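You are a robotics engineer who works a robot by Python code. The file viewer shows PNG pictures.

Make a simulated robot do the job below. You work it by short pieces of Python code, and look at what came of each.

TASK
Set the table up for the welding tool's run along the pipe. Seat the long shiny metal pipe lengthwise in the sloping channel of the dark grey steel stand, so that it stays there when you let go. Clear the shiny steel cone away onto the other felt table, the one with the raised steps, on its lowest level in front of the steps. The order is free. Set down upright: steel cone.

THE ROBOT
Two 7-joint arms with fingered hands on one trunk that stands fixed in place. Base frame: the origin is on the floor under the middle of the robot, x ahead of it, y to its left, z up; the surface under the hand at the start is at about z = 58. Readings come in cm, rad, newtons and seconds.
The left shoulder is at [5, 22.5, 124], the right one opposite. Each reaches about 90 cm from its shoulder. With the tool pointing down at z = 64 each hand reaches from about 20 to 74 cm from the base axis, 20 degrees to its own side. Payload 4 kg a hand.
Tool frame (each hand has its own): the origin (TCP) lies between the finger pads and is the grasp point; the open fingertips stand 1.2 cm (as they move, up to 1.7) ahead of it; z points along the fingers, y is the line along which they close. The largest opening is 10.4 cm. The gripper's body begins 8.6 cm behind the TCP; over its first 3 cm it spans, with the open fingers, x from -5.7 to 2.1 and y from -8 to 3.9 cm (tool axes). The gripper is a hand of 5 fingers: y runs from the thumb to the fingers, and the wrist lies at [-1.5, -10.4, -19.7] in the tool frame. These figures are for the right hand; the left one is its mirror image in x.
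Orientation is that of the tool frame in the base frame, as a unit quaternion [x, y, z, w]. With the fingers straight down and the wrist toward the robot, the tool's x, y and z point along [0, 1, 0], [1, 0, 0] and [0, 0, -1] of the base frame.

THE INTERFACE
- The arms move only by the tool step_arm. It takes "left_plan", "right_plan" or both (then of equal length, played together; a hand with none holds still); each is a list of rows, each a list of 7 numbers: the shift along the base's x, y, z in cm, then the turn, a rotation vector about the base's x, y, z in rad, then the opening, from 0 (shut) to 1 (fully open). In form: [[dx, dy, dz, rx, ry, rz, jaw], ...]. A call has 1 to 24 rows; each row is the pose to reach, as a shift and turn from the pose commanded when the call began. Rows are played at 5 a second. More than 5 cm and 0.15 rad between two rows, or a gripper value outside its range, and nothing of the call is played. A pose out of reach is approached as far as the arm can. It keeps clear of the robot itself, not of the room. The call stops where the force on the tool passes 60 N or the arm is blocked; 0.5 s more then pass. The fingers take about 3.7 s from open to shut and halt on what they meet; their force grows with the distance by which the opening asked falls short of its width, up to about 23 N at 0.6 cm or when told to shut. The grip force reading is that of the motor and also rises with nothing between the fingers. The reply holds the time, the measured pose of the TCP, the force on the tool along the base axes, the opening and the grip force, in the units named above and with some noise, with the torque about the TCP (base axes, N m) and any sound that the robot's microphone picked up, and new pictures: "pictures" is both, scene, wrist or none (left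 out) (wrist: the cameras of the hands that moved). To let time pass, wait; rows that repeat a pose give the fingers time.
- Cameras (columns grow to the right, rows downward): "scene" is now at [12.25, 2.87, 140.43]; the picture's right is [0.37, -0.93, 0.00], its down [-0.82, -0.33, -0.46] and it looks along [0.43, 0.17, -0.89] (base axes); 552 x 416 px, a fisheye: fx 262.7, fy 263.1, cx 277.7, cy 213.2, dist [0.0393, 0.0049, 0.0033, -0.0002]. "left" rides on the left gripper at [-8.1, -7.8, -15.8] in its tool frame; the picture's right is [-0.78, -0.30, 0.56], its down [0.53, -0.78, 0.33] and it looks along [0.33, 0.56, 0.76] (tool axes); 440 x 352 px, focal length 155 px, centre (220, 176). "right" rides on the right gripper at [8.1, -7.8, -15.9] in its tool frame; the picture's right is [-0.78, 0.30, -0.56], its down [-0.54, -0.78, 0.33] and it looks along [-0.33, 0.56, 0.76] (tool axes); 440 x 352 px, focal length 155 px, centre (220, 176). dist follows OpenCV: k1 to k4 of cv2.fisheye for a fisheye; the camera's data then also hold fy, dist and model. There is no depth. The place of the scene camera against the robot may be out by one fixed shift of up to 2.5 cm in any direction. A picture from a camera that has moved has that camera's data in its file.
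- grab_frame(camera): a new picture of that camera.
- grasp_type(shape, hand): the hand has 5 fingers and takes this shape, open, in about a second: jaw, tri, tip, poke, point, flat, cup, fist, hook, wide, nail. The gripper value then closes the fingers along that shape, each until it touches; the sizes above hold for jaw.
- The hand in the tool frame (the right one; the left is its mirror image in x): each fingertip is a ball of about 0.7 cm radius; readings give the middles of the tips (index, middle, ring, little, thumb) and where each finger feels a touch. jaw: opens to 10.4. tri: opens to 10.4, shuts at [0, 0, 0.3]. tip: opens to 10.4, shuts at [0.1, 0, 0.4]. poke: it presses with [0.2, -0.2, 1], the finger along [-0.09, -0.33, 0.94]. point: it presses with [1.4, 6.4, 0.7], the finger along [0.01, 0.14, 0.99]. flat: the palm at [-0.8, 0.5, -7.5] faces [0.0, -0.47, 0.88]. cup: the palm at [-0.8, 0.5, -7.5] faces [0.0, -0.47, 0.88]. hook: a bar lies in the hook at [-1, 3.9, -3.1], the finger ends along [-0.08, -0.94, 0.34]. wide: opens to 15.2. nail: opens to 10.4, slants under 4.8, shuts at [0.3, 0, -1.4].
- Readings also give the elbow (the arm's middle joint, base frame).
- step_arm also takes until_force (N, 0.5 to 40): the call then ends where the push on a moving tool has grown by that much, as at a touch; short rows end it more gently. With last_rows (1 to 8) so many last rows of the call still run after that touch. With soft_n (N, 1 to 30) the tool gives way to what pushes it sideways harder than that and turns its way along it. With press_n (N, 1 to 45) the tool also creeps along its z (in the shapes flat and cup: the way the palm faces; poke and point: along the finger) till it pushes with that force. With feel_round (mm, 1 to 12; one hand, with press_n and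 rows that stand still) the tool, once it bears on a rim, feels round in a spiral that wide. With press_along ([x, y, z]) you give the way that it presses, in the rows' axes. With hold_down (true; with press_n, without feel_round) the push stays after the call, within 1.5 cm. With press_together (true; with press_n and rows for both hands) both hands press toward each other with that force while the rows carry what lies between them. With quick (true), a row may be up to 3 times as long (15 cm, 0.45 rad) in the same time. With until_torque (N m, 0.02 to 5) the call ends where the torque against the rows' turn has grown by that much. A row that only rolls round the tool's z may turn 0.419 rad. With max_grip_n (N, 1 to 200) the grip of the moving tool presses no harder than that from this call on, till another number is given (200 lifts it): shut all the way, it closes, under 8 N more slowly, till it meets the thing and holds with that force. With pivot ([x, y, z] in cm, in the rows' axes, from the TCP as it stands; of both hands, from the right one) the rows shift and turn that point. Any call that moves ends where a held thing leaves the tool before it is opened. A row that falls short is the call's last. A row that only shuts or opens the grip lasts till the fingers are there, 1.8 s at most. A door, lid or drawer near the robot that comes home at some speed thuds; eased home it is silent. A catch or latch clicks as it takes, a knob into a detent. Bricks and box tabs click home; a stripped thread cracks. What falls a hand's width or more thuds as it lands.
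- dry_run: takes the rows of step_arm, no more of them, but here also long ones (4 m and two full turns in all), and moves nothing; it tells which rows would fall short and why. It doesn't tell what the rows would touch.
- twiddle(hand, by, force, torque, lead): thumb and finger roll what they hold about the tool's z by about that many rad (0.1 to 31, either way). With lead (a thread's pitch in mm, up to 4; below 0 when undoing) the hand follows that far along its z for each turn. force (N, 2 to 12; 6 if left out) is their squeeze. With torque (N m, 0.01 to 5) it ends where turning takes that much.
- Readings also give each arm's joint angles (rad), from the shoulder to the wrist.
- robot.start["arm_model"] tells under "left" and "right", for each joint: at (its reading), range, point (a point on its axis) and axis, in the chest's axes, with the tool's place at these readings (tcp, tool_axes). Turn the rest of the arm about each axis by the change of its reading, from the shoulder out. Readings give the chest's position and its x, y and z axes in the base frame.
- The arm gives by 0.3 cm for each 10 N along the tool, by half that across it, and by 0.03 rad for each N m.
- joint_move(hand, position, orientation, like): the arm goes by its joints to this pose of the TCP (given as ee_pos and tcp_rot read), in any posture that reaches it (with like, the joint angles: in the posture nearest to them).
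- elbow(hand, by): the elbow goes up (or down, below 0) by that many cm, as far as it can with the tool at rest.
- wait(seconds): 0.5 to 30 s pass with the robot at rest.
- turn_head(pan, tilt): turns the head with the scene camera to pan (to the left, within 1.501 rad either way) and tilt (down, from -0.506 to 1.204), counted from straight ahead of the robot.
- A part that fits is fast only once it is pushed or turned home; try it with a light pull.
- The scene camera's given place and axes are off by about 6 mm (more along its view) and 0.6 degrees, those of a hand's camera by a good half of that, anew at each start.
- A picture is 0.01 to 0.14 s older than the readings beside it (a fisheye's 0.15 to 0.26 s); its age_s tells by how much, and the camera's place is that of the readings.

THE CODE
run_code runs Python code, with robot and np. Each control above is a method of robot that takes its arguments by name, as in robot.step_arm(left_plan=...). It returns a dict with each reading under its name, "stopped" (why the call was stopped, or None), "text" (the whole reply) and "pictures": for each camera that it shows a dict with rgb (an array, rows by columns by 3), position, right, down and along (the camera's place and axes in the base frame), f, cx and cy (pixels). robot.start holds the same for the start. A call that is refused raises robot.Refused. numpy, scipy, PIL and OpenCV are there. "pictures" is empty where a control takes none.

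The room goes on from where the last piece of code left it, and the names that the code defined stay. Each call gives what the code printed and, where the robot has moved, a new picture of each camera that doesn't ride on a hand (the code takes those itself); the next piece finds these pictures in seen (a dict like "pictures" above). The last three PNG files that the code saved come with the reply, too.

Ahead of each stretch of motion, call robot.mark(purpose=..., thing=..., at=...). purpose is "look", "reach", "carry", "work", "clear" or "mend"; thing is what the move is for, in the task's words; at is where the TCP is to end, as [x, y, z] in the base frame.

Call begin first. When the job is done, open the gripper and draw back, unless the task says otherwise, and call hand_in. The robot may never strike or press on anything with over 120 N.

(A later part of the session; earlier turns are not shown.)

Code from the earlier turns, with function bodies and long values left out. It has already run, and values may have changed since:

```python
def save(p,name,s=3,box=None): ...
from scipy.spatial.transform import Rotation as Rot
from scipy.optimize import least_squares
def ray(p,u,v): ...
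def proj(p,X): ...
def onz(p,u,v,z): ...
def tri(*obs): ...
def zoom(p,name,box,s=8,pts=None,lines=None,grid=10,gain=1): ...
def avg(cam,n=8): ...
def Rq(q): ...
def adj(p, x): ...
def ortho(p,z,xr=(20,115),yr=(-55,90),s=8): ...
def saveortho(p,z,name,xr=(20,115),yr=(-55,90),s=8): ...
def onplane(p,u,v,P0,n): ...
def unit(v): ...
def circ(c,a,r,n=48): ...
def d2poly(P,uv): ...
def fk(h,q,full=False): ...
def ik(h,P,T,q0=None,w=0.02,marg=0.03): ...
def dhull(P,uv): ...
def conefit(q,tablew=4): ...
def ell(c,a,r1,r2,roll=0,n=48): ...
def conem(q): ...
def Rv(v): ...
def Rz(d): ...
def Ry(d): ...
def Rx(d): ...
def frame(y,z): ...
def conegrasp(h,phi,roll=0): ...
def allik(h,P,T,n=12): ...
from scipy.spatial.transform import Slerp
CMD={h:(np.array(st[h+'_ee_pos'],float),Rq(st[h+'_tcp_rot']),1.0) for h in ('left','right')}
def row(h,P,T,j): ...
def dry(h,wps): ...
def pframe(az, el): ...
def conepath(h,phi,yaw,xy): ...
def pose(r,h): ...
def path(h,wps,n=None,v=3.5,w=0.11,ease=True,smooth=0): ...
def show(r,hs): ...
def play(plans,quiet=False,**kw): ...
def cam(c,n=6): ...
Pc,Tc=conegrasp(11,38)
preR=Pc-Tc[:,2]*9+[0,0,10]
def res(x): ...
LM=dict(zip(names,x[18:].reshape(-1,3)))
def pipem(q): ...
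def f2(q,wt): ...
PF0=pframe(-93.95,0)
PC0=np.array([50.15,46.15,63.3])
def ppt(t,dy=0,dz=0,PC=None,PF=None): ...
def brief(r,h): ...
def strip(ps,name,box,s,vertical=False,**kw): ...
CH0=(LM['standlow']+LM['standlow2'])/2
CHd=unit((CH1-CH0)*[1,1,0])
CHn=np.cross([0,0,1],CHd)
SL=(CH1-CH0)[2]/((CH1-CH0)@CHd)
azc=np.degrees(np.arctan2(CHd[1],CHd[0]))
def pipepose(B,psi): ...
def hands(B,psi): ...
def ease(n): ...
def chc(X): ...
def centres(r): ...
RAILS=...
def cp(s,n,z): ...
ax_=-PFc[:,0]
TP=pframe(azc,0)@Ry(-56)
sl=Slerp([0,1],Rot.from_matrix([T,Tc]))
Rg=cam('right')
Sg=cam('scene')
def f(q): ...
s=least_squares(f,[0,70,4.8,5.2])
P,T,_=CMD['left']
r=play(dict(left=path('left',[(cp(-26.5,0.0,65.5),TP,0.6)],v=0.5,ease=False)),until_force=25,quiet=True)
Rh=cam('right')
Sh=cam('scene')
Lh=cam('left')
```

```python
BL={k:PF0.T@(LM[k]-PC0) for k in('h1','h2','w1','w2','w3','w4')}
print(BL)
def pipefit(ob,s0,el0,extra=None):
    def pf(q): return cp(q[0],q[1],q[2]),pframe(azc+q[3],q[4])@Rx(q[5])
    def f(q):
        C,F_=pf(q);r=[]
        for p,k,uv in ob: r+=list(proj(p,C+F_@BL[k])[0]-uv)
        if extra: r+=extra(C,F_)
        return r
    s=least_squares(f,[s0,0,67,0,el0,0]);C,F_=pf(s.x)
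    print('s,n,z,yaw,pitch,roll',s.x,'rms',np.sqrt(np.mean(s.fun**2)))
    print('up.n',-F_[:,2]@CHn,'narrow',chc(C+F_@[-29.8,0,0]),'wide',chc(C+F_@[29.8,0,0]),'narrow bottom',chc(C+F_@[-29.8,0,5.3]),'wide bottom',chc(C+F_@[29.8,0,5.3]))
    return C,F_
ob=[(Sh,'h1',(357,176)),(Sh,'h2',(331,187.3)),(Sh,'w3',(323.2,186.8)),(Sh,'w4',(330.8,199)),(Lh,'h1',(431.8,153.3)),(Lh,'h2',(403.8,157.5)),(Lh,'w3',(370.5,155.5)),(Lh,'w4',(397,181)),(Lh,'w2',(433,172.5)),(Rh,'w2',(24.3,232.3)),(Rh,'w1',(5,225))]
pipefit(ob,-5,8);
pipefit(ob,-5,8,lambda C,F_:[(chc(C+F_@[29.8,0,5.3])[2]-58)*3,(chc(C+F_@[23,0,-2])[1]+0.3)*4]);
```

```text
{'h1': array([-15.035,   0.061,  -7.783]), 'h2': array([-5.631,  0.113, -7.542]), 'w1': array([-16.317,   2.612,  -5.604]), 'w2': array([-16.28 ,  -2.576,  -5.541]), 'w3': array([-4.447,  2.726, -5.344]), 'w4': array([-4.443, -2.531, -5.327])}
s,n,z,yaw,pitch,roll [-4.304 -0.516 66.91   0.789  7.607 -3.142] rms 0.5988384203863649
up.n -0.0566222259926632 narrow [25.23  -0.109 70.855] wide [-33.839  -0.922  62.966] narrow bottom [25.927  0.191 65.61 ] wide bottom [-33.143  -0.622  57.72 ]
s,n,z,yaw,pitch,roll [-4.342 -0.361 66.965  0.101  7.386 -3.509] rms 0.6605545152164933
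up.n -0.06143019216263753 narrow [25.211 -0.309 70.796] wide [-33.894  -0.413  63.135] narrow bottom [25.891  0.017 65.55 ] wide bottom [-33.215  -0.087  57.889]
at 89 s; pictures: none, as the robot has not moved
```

```python
def pitch_at(sb):  # wide-end bottom at sb on the table
    sn=sb+58.5
    return np.degrees(np.arctan2(CH0[2]+SL*min(sn,46)-0.7-58,min(sn,46)-sb))
sb0=-33.2;Fb=pframe(azc,pitch_at(sb0));relP=Fb.T@(CMD['left'][0]-cp(sb0,0,58));relT=Fb.T@TP
def pushpose(sb,n=0,z=58,el=None):
    F_=pframe(azc,pitch_at(sb) if el is None else el);return cp(sb,n,z)+F_@relP,F_@relT,0.6
for sb in (-33.2,-20,-13,-8,-5): print(sb,pitch_at(sb),chc(pushpose(sb)[0]))
dry('left',[pushpose(sb) for sb in (-25,-18,-12,-8,-6)]+[pushpose(-3,0,58.7,13.6),pushpose(-1,0,59.2,13.6)])
r=play(dict(left=[pushpose(sb,0.1) for sb in np.linspace(-32.4,-15,22)]),until_force=15,quiet=True);brief(r,'left');print(chc(r['left_ee_pos']),np.array([CHd,CHn,[0,0,1]])@r['left_wrist_force'])
Rh=cam('right');zoom(Rh,'a.png',(0,60,260,352),3,grid=0,lines=RAILS)
Lh=cam('left');zoom(Lh,'b.png',(0,0,440,352),2,grid=0,lines=RAILS)
zoom(cam('scene'),'c.png',(180,120,460,310),5,grid=0,lines=RAILS)
```

```text
-33.2 7.284608823256974 [-26.5  -0.   65.5]
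-20 10.343401063499547 [-13.71   -0.     65.847]
-13 11.942738901480702 [-6.931 -0.    66.019]
-8 13.027957721598593 [-2.084 -0.    66.133]
-5 13.765918525913252 [ 0.811 -0.    66.208]
every row is in reach
left fingertips at the last pose, as now bent (base frame): [[67.9, 4.1, 67.7], [67.6, 5.2, 66.3], [67.1, 6.7, 65.3], [65.0, 10.3, 65.0], [58.6, -4.0, 67.7]]
95.9 None [53.59, 10.86, 66.4] F [-8.5, 9.1, 10.2] M [0.03, 0.29, 0.15] w 10.71 g 5.2 
   tips [[-0.67, 5.81, 0.31], [1.04, 6.44, 0.11], [2.71, 6.99, -0.54], [4.86, 8.12, -4.16], [-0.27, -6.43, -0.02]] 
   touch [[-0.45, 5.16, 0.09], [1.14, 5.67, 0.05], [3.44, 3.76, -6.32], [4.74, 5.24, -5.69], [-0.09, -5.92, -0.01]]
[-9.349  0.2   66.4  ] [-12.45    0.253  10.2  ]
at 96 s; pictures: scene, a.png, b.png, c.png
```

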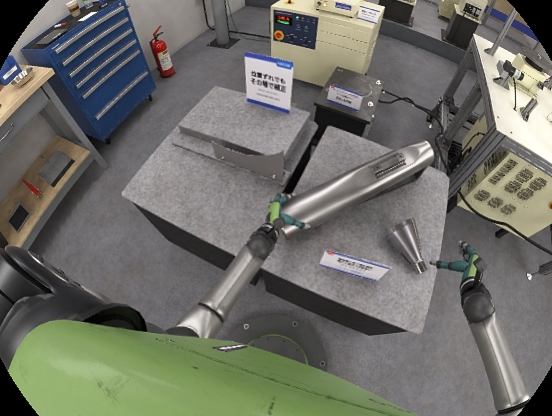

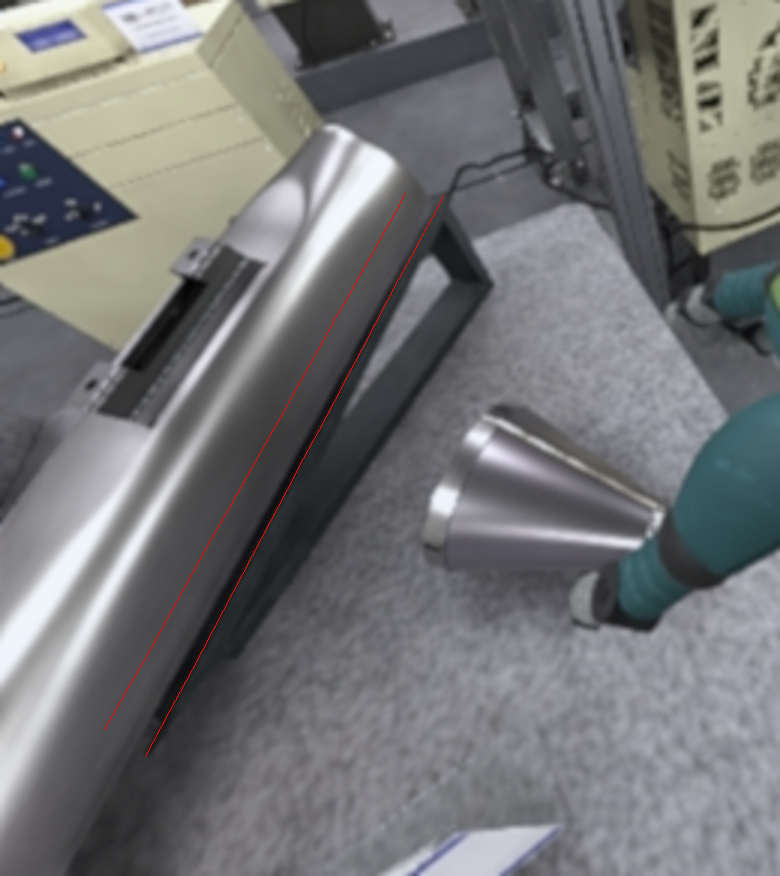

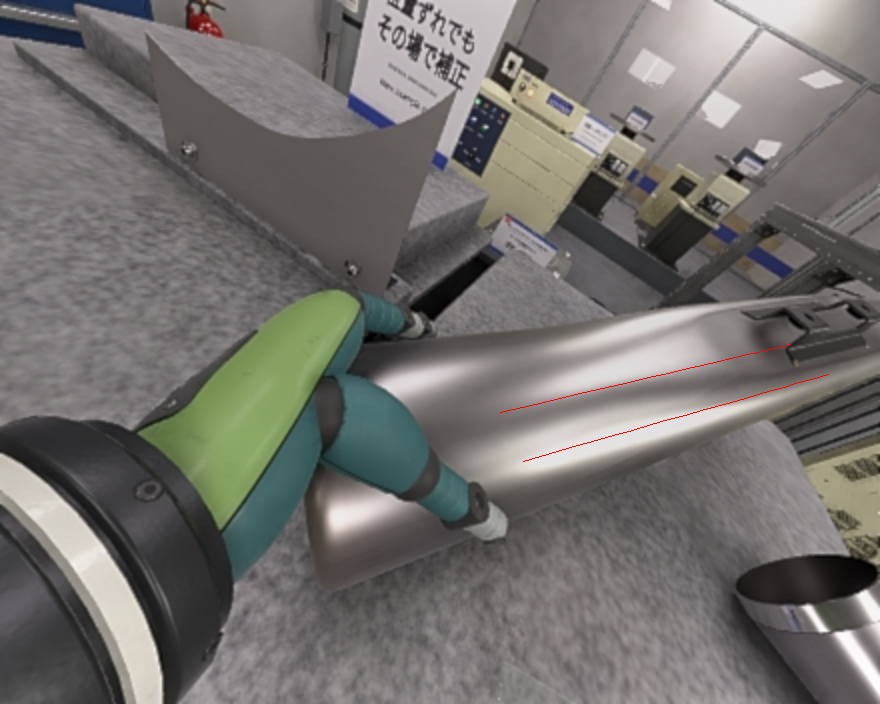

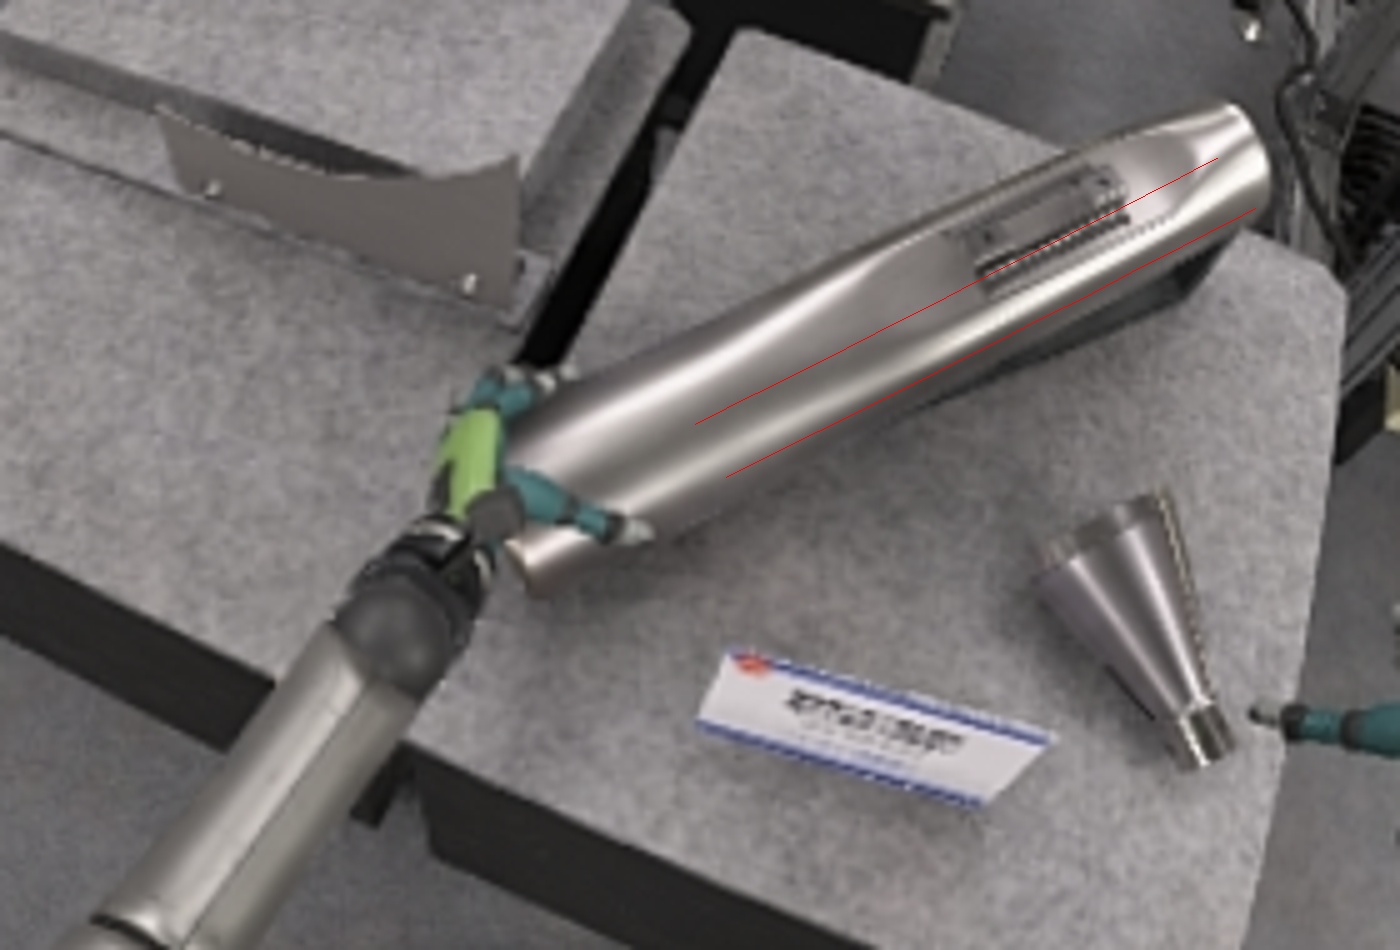

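```python
pl=[pushpose(sb,0.05) if sb<-7 else pushpose(sb,0.05,58+SL*(sb+7),13.3) for sb in np.linspace(-14.3,-4.0,16)]
r=play(dict(left=pl),until_force=15,quiet=True);brief(r,'left');print(chc(r['left_ee_pos']),np.array([CHd,CHn,[0,0,1]])@r['left_wrist_force'])
Rh=cam('right');zoom(Rh,'a.png',(0,70,200,352),4,grid=20,lines=RAILS,gain=1.3)
Lh=cam('left');zoom(Lh,'b.png',(0,0,440,352),3,grid=0,lines=RAILS)
Sh=cam('scene');zoom(Sh,'c.png',(240,110,480,300),6,grid=0,lines=RAILS)
```

```text
99.4 stopped in row 4 (left hand): the force on the tool changed by as much as was asked; the commanded pose now lies on the row's line, as far along as the tool got [54.73, 10.04, 65.83] F [-3.2, 3.6, 14.2] M [0.2, 0.45, -0.08] w 10.8 g 5.0 
   tips [[-0.67, 5.81, 0.31], [1.12, 6.37, 0.08], [2.72, 7.17, -0.61], [4.78, 8.03, -4.09], [-0.93, -6.69, -0.12]] 
   touch [[-0.54, 5.24, 0.01], None, [3.35, 3.99, -6.36], [4.73, 5.12, -5.82], [-0.62, -6.1, -0.33]]
[-7.967  0.445 65.83 ] [-4.812  0.217 14.2  ]
at 99 s; pictures: scene, a.png, b.png, c.png
```

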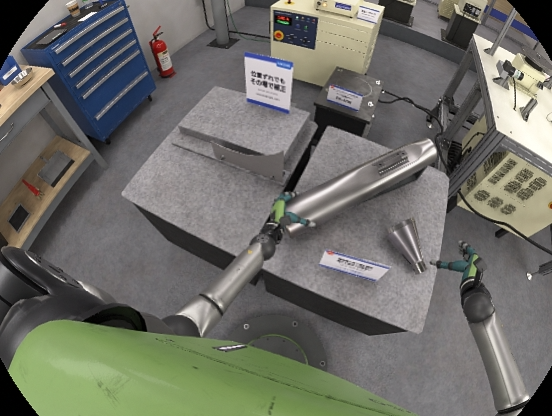

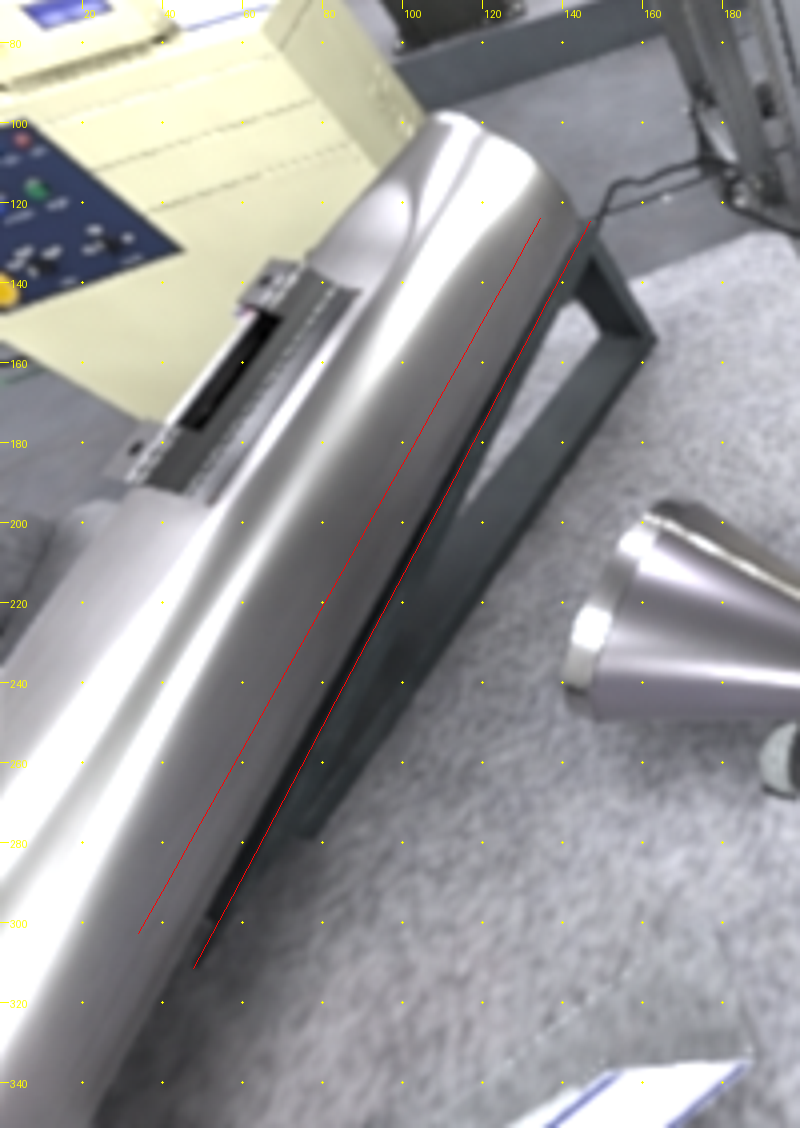

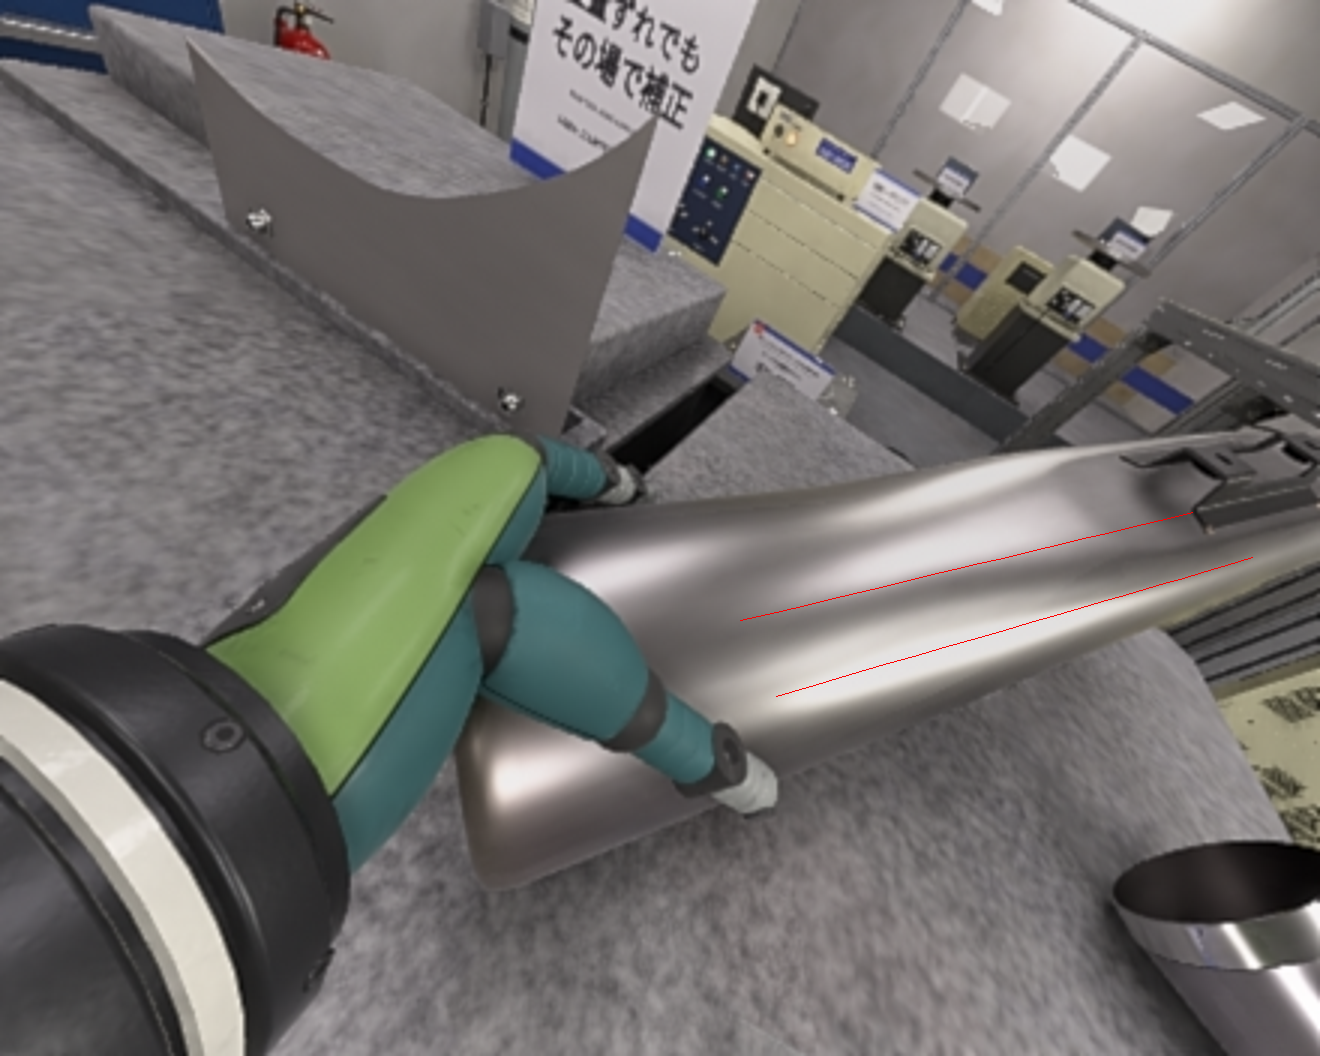

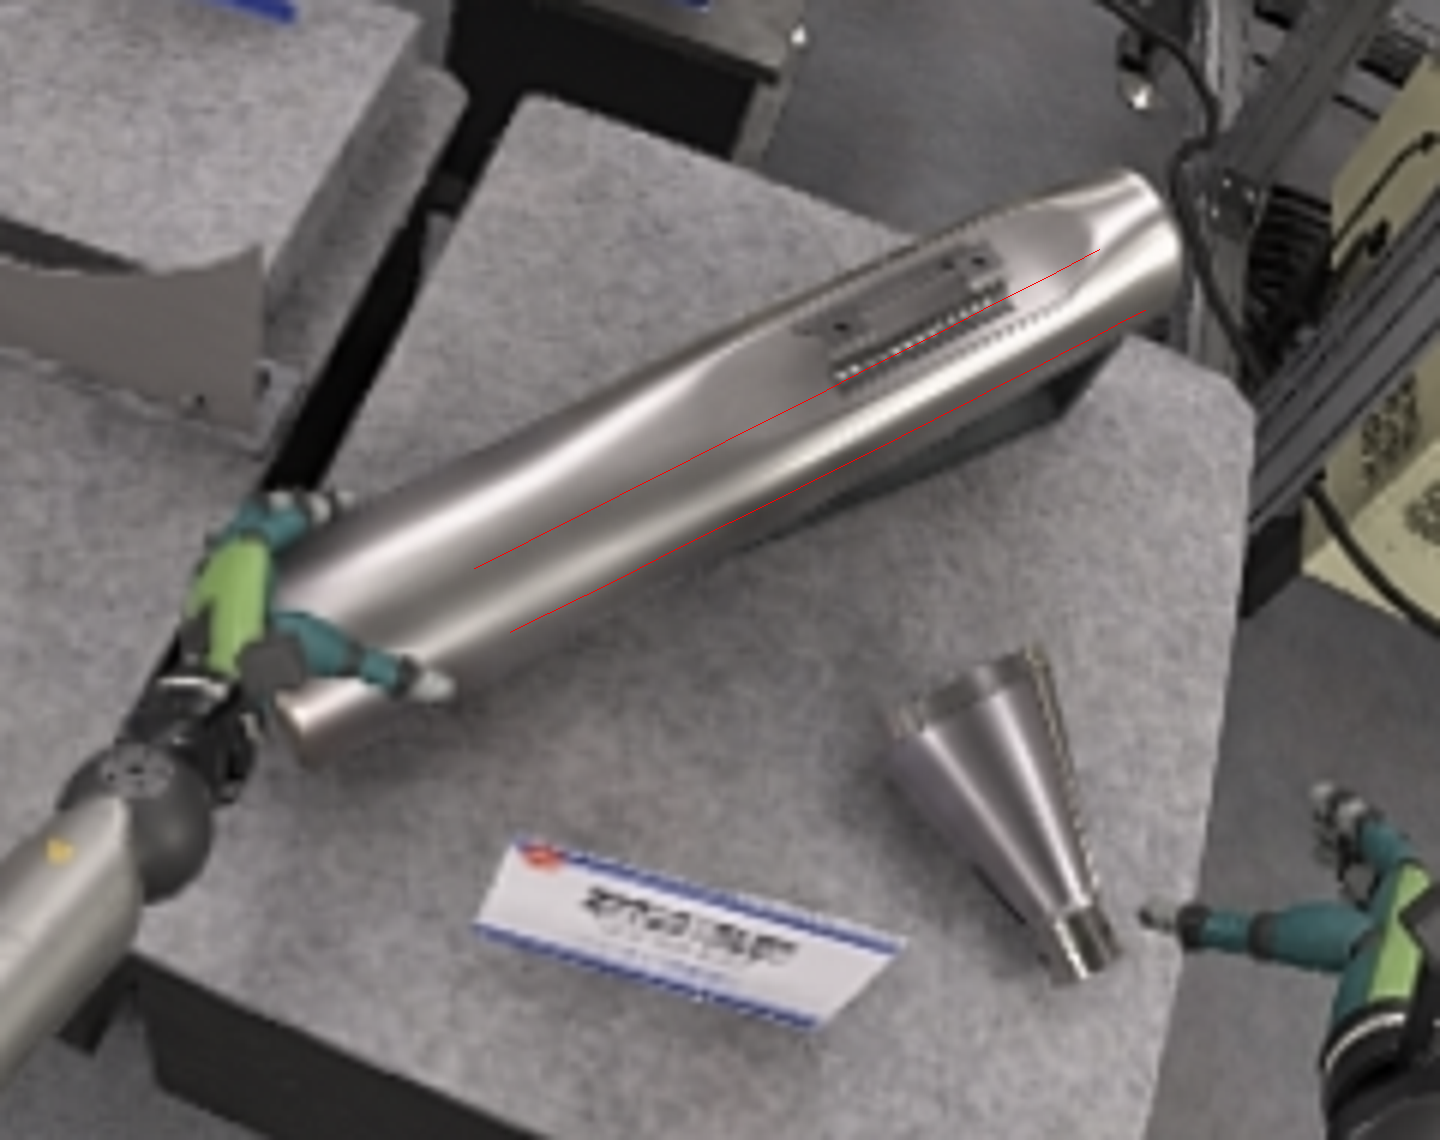

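```python
print(r['text'])
P,T=pose(r,'left');print(np.degrees(Rot.from_matrix(T@pushpose(-13)[1].T).as_rotvec()))
zoom(Sh,'a.png',(365,130,445,190),14,gain=1.3)
zoom(Lh,'b.png',(360,125,440,195),12,gain=1.5)
zoom(Rh,'c.png',(20,90,170,210),8,gain=1.2)
```

```text
t: 99.4
left_ee_pos: [54.73, 10.04, 65.83]
left_tcp_rot: [0.343, 0.797, -0.192, 0.459]
left_wrist_force: [-3.2, 3.6, 14.2]
left_ft_torque: [0.2, 0.45, -0.08]
left_grip_width: 10.8
left_finger_force: 5.0
left_shape: wide
left_fingertips: [[-0.67, 5.81, 0.31], [1.12, 6.37, 0.08], [2.72, 7.17, -0.61], [4.78, 8.03, -4.09], [-0.93, -6.69, -0.12]]
left_touch: [[-0.54, 5.24, 0.01], -, [3.35, 3.99, -6.36], [4.73, 5.12, -5.82], [-0.62, -6.1, -0.33]]
left_joint angles: [-0.033, -0.014, -0.192, 1.208, -1.407, -0.106, 2.653]
left_elbow: [5.94, 21.96, 88.96]
right_ee_pos: [50.05, -35.3, 78.09]
right_tcp_rot: [0.858, 0.342, 0.356, -0.142]
right_wrist_force: [0.3, -0.7, -0.4]
right_ft_torque: [-0.02, 0.0, -0.01]
right_grip_width: 11.14
right_finger_force: 0.1
right_shape: wide
right_fingertips: [[0.62, 6.09, 0.13], [-1.05, 6.19, 0.25], [-2.66, 6.35, -0.2], [-4.28, 5.93, -2.18], [-0.06, -6.22, -0.04]]
right_joint angles: [-0.18, 0.892, -0.351, 1.799, -0.084, -0.531, 2.073]
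right_elbow: [3.04, -49.25, 101.45]
left joints allow a turn about the tool's z of: [0.0, 0.0]
chest position: [-0.01, -0.04, 123.95]
chest axes: [[1.0, -0.0004, 0.0006], [0.0004, 1.0, 0.0], [-0.0006, 0.0, 1.0]]
head pan, tilt: [0.377, 1.091]
stopped in row 4 (left hand): the force on the tool changed by as much as was asked; the commanded pose now lies on the row's line, as far along as the tool got
[ 1.069  0.329 -0.487]
at 99 s; pictures: a.png, b.png, c.png
```

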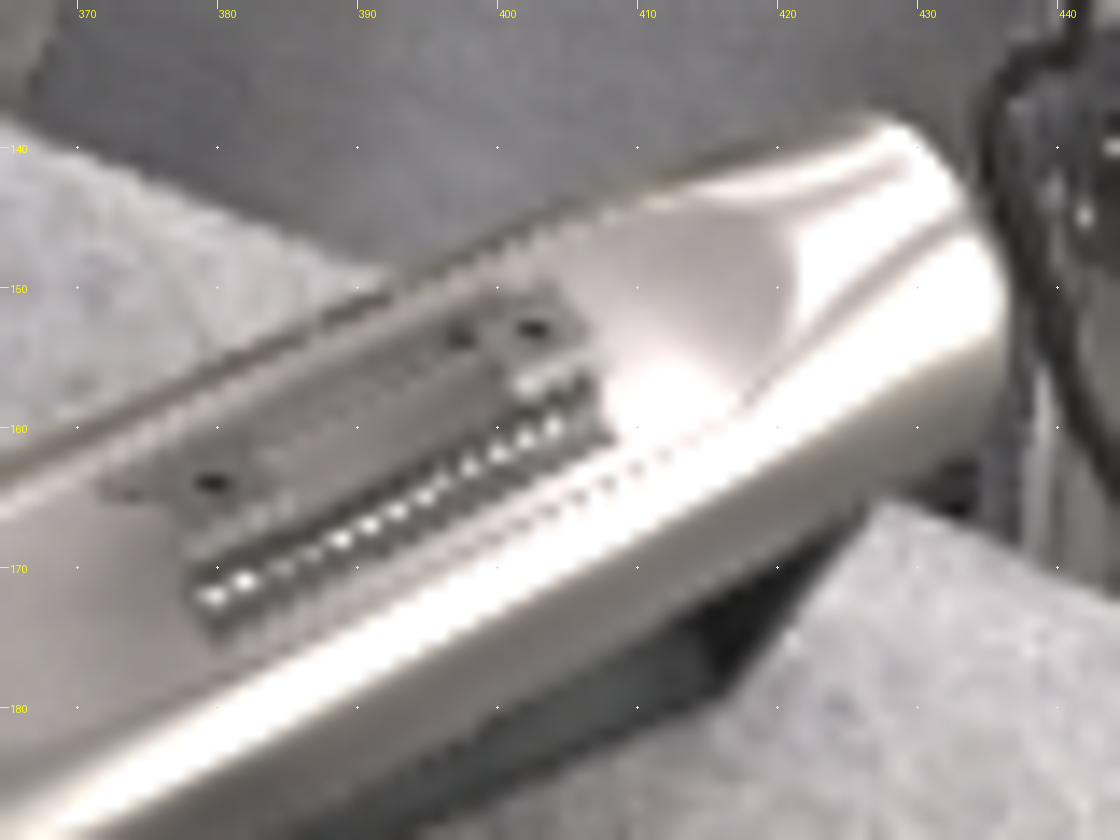

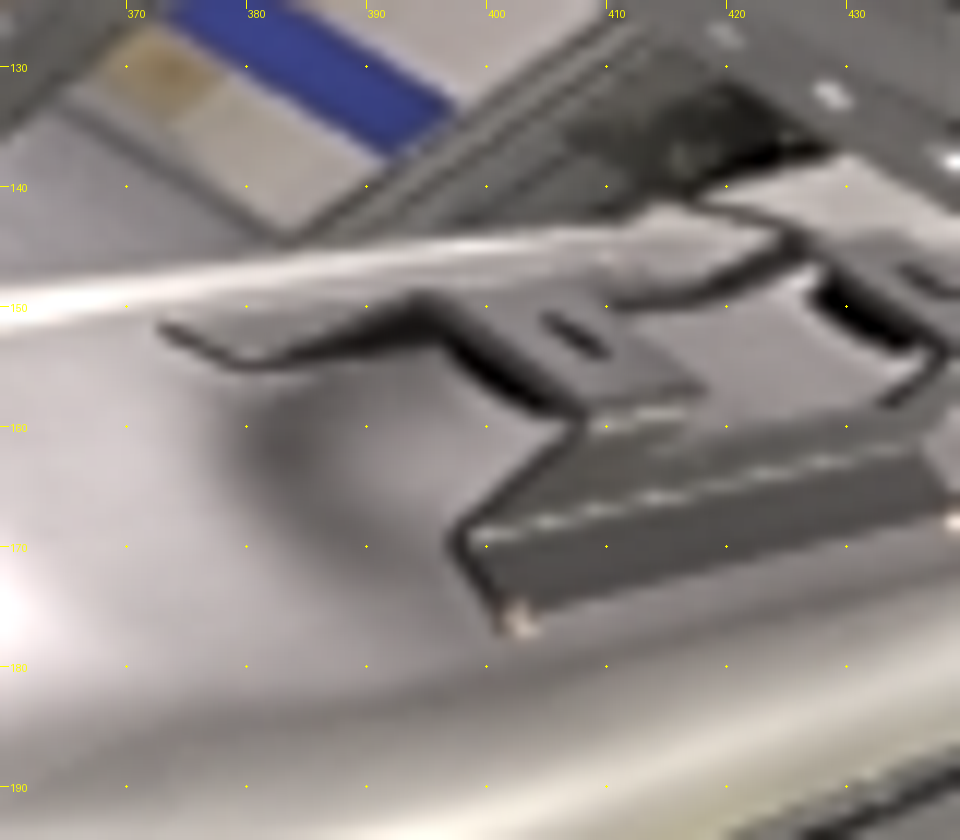

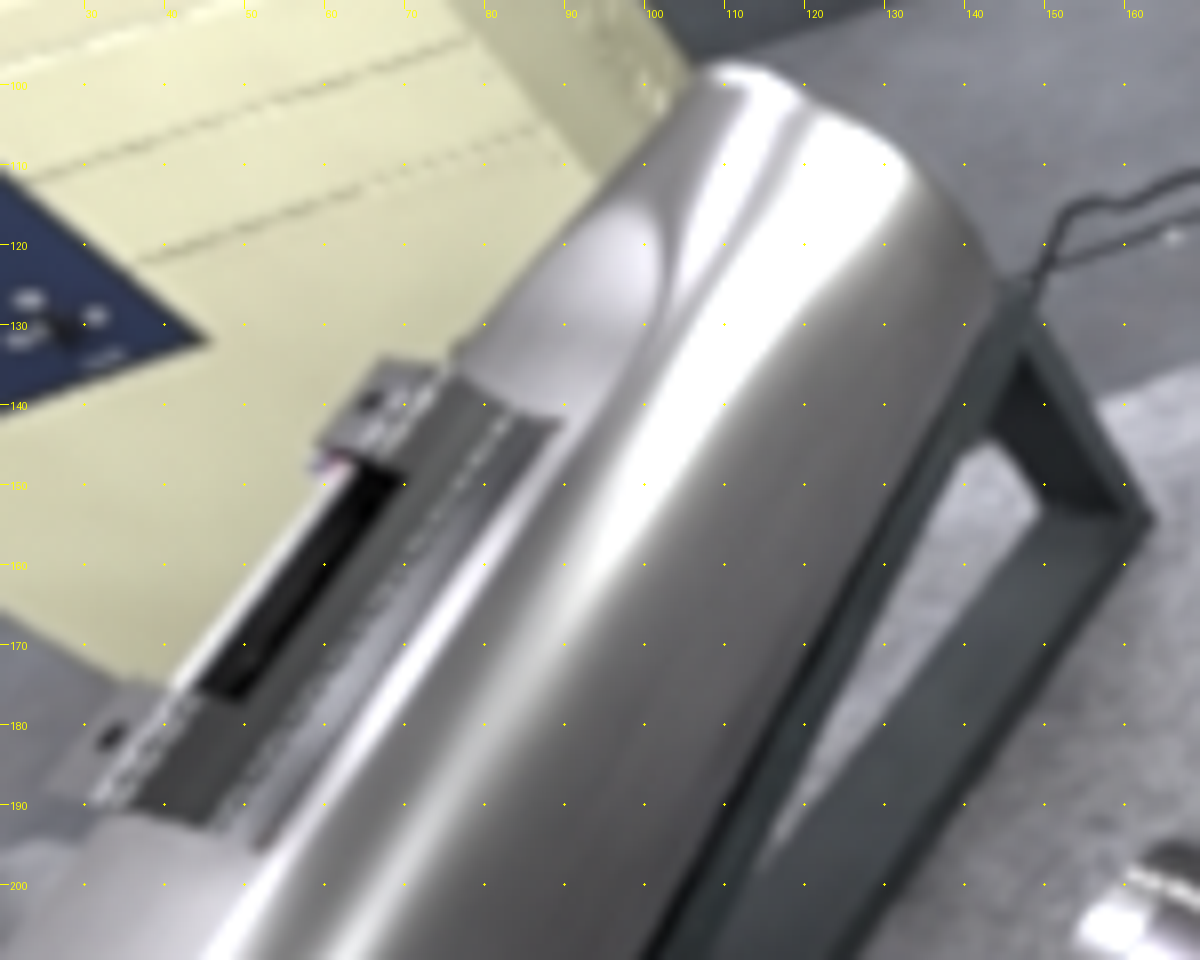

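```python
ob=[(Sh,'h1',(402.6,153)),(Sh,'h2',(379.6,164)),(Sh,'w3',(371.8,164.3)),(Sh,'w4',(380,175.5)),(Lh,'h1',(436.3,147.7)),(Lh,'h2',(407.5,152.5)),(Lh,'w3',(373.3,151.5)),(Lh,'w4',(402.3,176.2)),(Rh,'h1',(65.7,139.8)),(Rh,'h2',(33.3,181.7)),(Rh,'w2',(89,142.5)),(Rh,'w4',(52.5,195))]
pipefit(ob,14,11);
pipefit(ob,14,11,lambda C,F_:[(chc(C+F_@[29.8,0,5.3])[2]-58)*3,(chc(C+F_@[23,0,-2])[1]-0.0)*4]);
q0=np.array(r['left_joint angles'])
for dt in (0,6,10,14):
    print('less tilt',dt);q=q0
    for sb in (-13,-10,-7,-4):
        P,T,_=pushpose(sb);q,e=ik('left',P,T@Ry(dt),q,w=0.05);print('  ',sb,q,round(e,2))
```

```text
s,n,z,yaw,pitch,roll [14.567 -0.232 69.235  0.519 11.726  0.006] rms 0.7953876363719528
up.n -0.001742314846817746 narrow [43.743  0.033 75.291] wide [-14.61   -0.496  63.179] narrow bottom [44.821  0.042 70.102] wide bottom [-13.533  -0.487  57.99 ]
s,n,z,yaw,pitch,roll [14.582 -0.171 69.233 -0.086 11.748  0.131] rms 0.7872144992618649
up.n 0.002588231669436328 narrow [43.757 -0.215 75.301] wide [-14.594  -0.127  63.165] narrow bottom [44.836 -0.228 70.112] wide bottom [-13.515  -0.141  57.976]
less tilt 0
   -13 [-0.018 -0.015 -0.228  1.187 -1.528 -0.138  2.811] 0.0
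   -10 [ 0.058 -0.021 -0.296  1.101 -1.612 -0.192  2.943] 0.0
   -7 [ 0.14  -0.023 -0.381  1.015 -1.571 -0.254  2.972] 0.24
   -4 [ 0.209 -0.066 -0.389  0.927 -1.571 -0.268  2.972] 0.67
less tilt 6
   -13 [ 0.019  0.094 -0.414  1.248 -0.976 -0.33   2.375] 0.0
   -10 [ 0.076  0.032 -0.399  1.163 -1.048 -0.316  2.414] 0.0
   -7 [ 0.138 -0.028 -0.382  1.065 -1.155 -0.3    2.494] 0.0
   -4 [ 0.213 -0.073 -0.391  0.951 -1.296 -0.302  2.641] 0.0
less tilt 10
   -13 [ 0.043  0.129 -0.48   1.28  -0.817 -0.433  2.24 ] 0.0
   -10 [ 0.1    0.069 -0.474  1.195 -0.867 -0.42   2.267] 0.0
   -7 [ 0.16   0.008 -0.461  1.098 -0.94  -0.401  2.317] 0.0
   -4 [ 0.227 -0.052 -0.449  0.986 -1.042 -0.381  2.404] 0.0
less tilt 14
   -13 [ 0.062  0.14  -0.512  1.305 -0.705 -0.52   2.118] 0.0
   -10 [ 0.119  0.082 -0.51   1.22  -0.746 -0.507  2.141] 0.0
   -7 [ 0.179  0.023 -0.503  1.123 -0.802 -0.488  2.18 ] 0.0
   -4 [ 0.244 -0.037 -0.493  1.012 -0.878 -0.464  2.245] 0.0
at 99 s; pictures: none, as the robot has not moved
```

```python
piv=np.array([2.5,0,-7.0])
def push2(sb,dt=10):
    P,T,_=pushpose(sb,0.15) if sb<-7 else pushpose(sb,0.15,58+SL*(sb+7),13.3)
    T2=T@Ry(dt);return P+T@piv-T2@piv+[0,0,0.2],T2,0.8
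pl=[push2(sb,dt) for sb,dt in zip(np.linspace(-14,-13.4,5),(2,4,6,8,10))]+[push2(sb) for sb in np.linspace(-13,-10,8)]
r=play(dict(left=pl),until_force=15,quiet=True);brief(r,'left');print(chc(r['left_ee_pos']),chc(pl[-1][0]),np.array([CHd,CHn,[0,0,1]])@r['left_wrist_force'],r['left_joint angles'])
Rh=cam('right');zoom(Rh,'a.png',(0,70,200,352),4,grid=20,lines=RAILS,gain=1.3)
Sh=cam('scene');zoom(Sh,'c.png',(240,110,480,300),6,grid=0,lines=RAILS)
```

```text
101.4 stopped in row 8 (left hand): the force on the tool changed by as much as was asked; the commanded pose now lies on the row's line, as far along as the tool got [54.53, 9.71, 65.3] F [-1.3, -0.1, 3.8] M [0.09, 0.05, 0.0] w 12.4 g 5.4 
   tips [[-0.62, 6.26, 0.07], [1.08, 6.9, -0.24], [2.7, 6.68, -0.43], [4.64, 7.88, -3.91], [-0.27, -6.88, -0.41]] 
   touch [[-0.52, 5.69, 0.18], None, [3.32, 4.18, -5.6], [4.33, 5.3, -5.16], [-0.12, -6.28, -0.52]]
[-7.87   0.072 65.3  ] [-4.335  0.15  65.029] [-0.835 -1.002  3.8  ] [0.03, 0.134, -0.469, 1.274, -0.834, -0.417, 2.265]
at 101 s; pictures: scene, a.png, c.png
```

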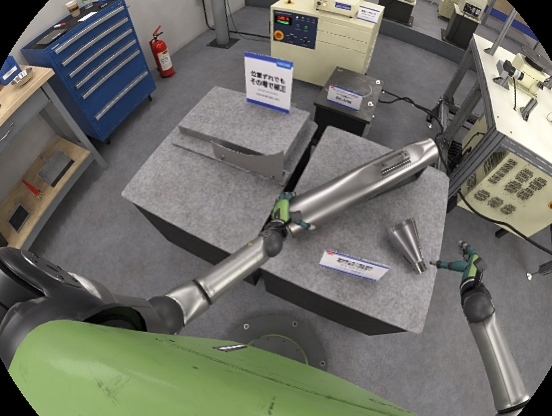

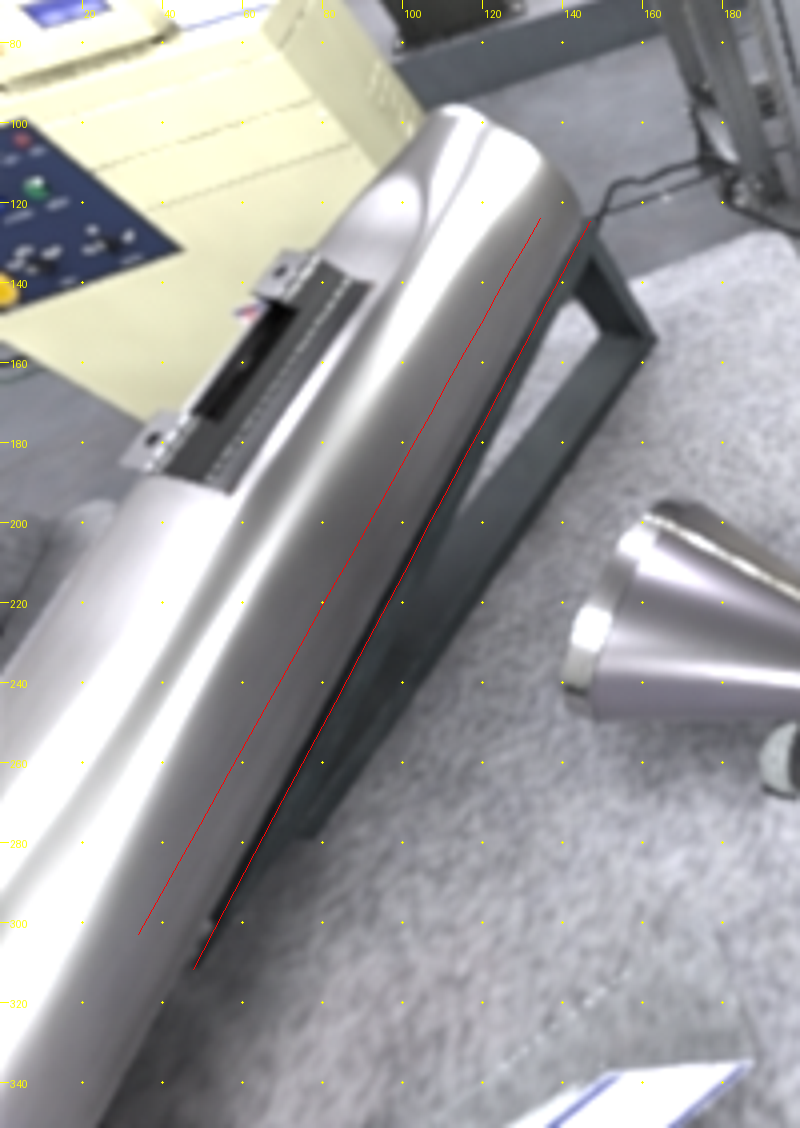

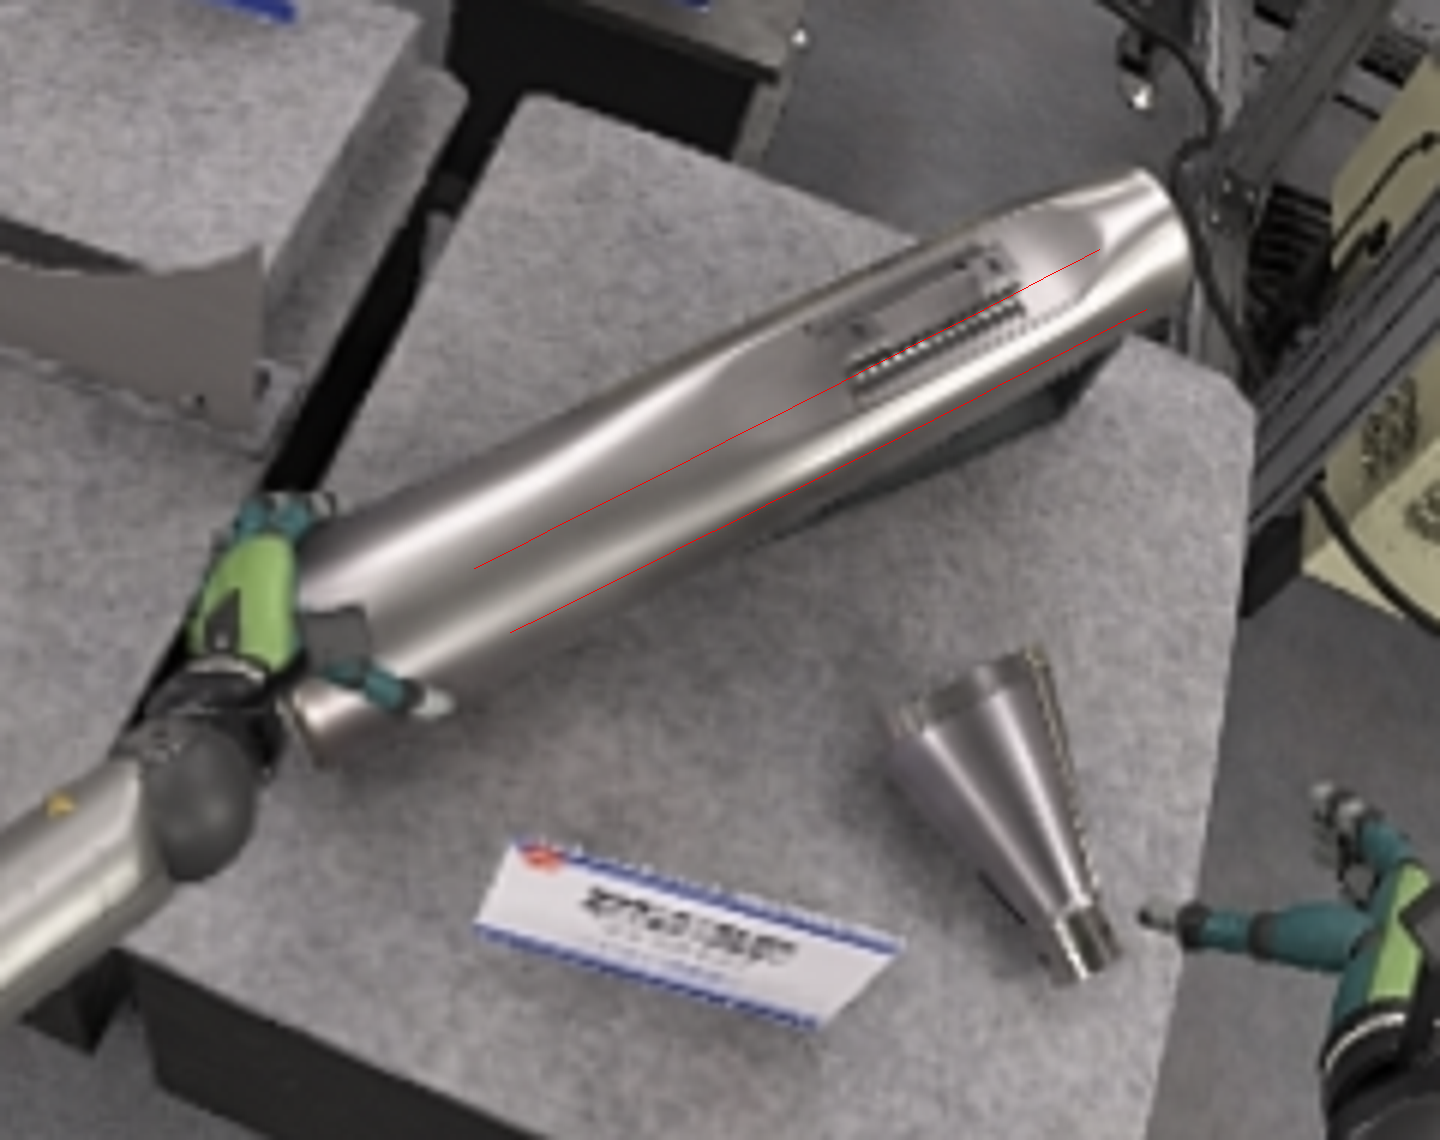

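```python
pl=[push2(sb) for sb in np.linspace(-13,-4.0,19)]
pl=[(P+[0,0,0.2],T,j) for P,T,j in pl]
r=play(dict(left=pl),until_force=25,quiet=True);brief(r,'left');print(chc(r['left_ee_pos']),chc(pl[-1][0]),np.array([CHd,CHn,[0,0,1]])@r['left_wrist_force'],r['left_joint angles'])
Rh=cam('right');zoom(Rh,'a.png',(0,70,200,352),4,grid=20,lines=RAILS,gain=1.3)
Lh=cam('left');zoom(Lh,'b.png',(0,0,440,352),3,grid=0,lines=RAILS)
Sh=cam('scene');zoom(Sh,'c.png',(240,110,480,300),6,grid=0,lines=RAILS)
```

```text
105.8 None [60.94, 3.63, 65.76] F [-6.1, 9.1, 2.0] M [0.02, 0.06, -0.04] w 12.25 g 4.5 
   tips [[-0.59, 6.17, 0.12], [1.09, 6.75, -0.19], [2.76, 6.82, -0.5], [4.8, 7.93, -4.09], [-0.31, -7.13, -0.55]] 
   touch [[-0.45, 5.61, 0.03], None, None, [4.71, 4.91, -5.85], [-0.05, -6.31, -0.86]]
[ 0.958  0.427 65.76 ] [ 1.578  0.15  66.027] [-10.776   1.973   2.   ] [0.232, -0.019, -0.489, 0.986, -1.019, -0.394, 2.426]
at 106 s; pictures: scene, a.png, b.png, c.png
```

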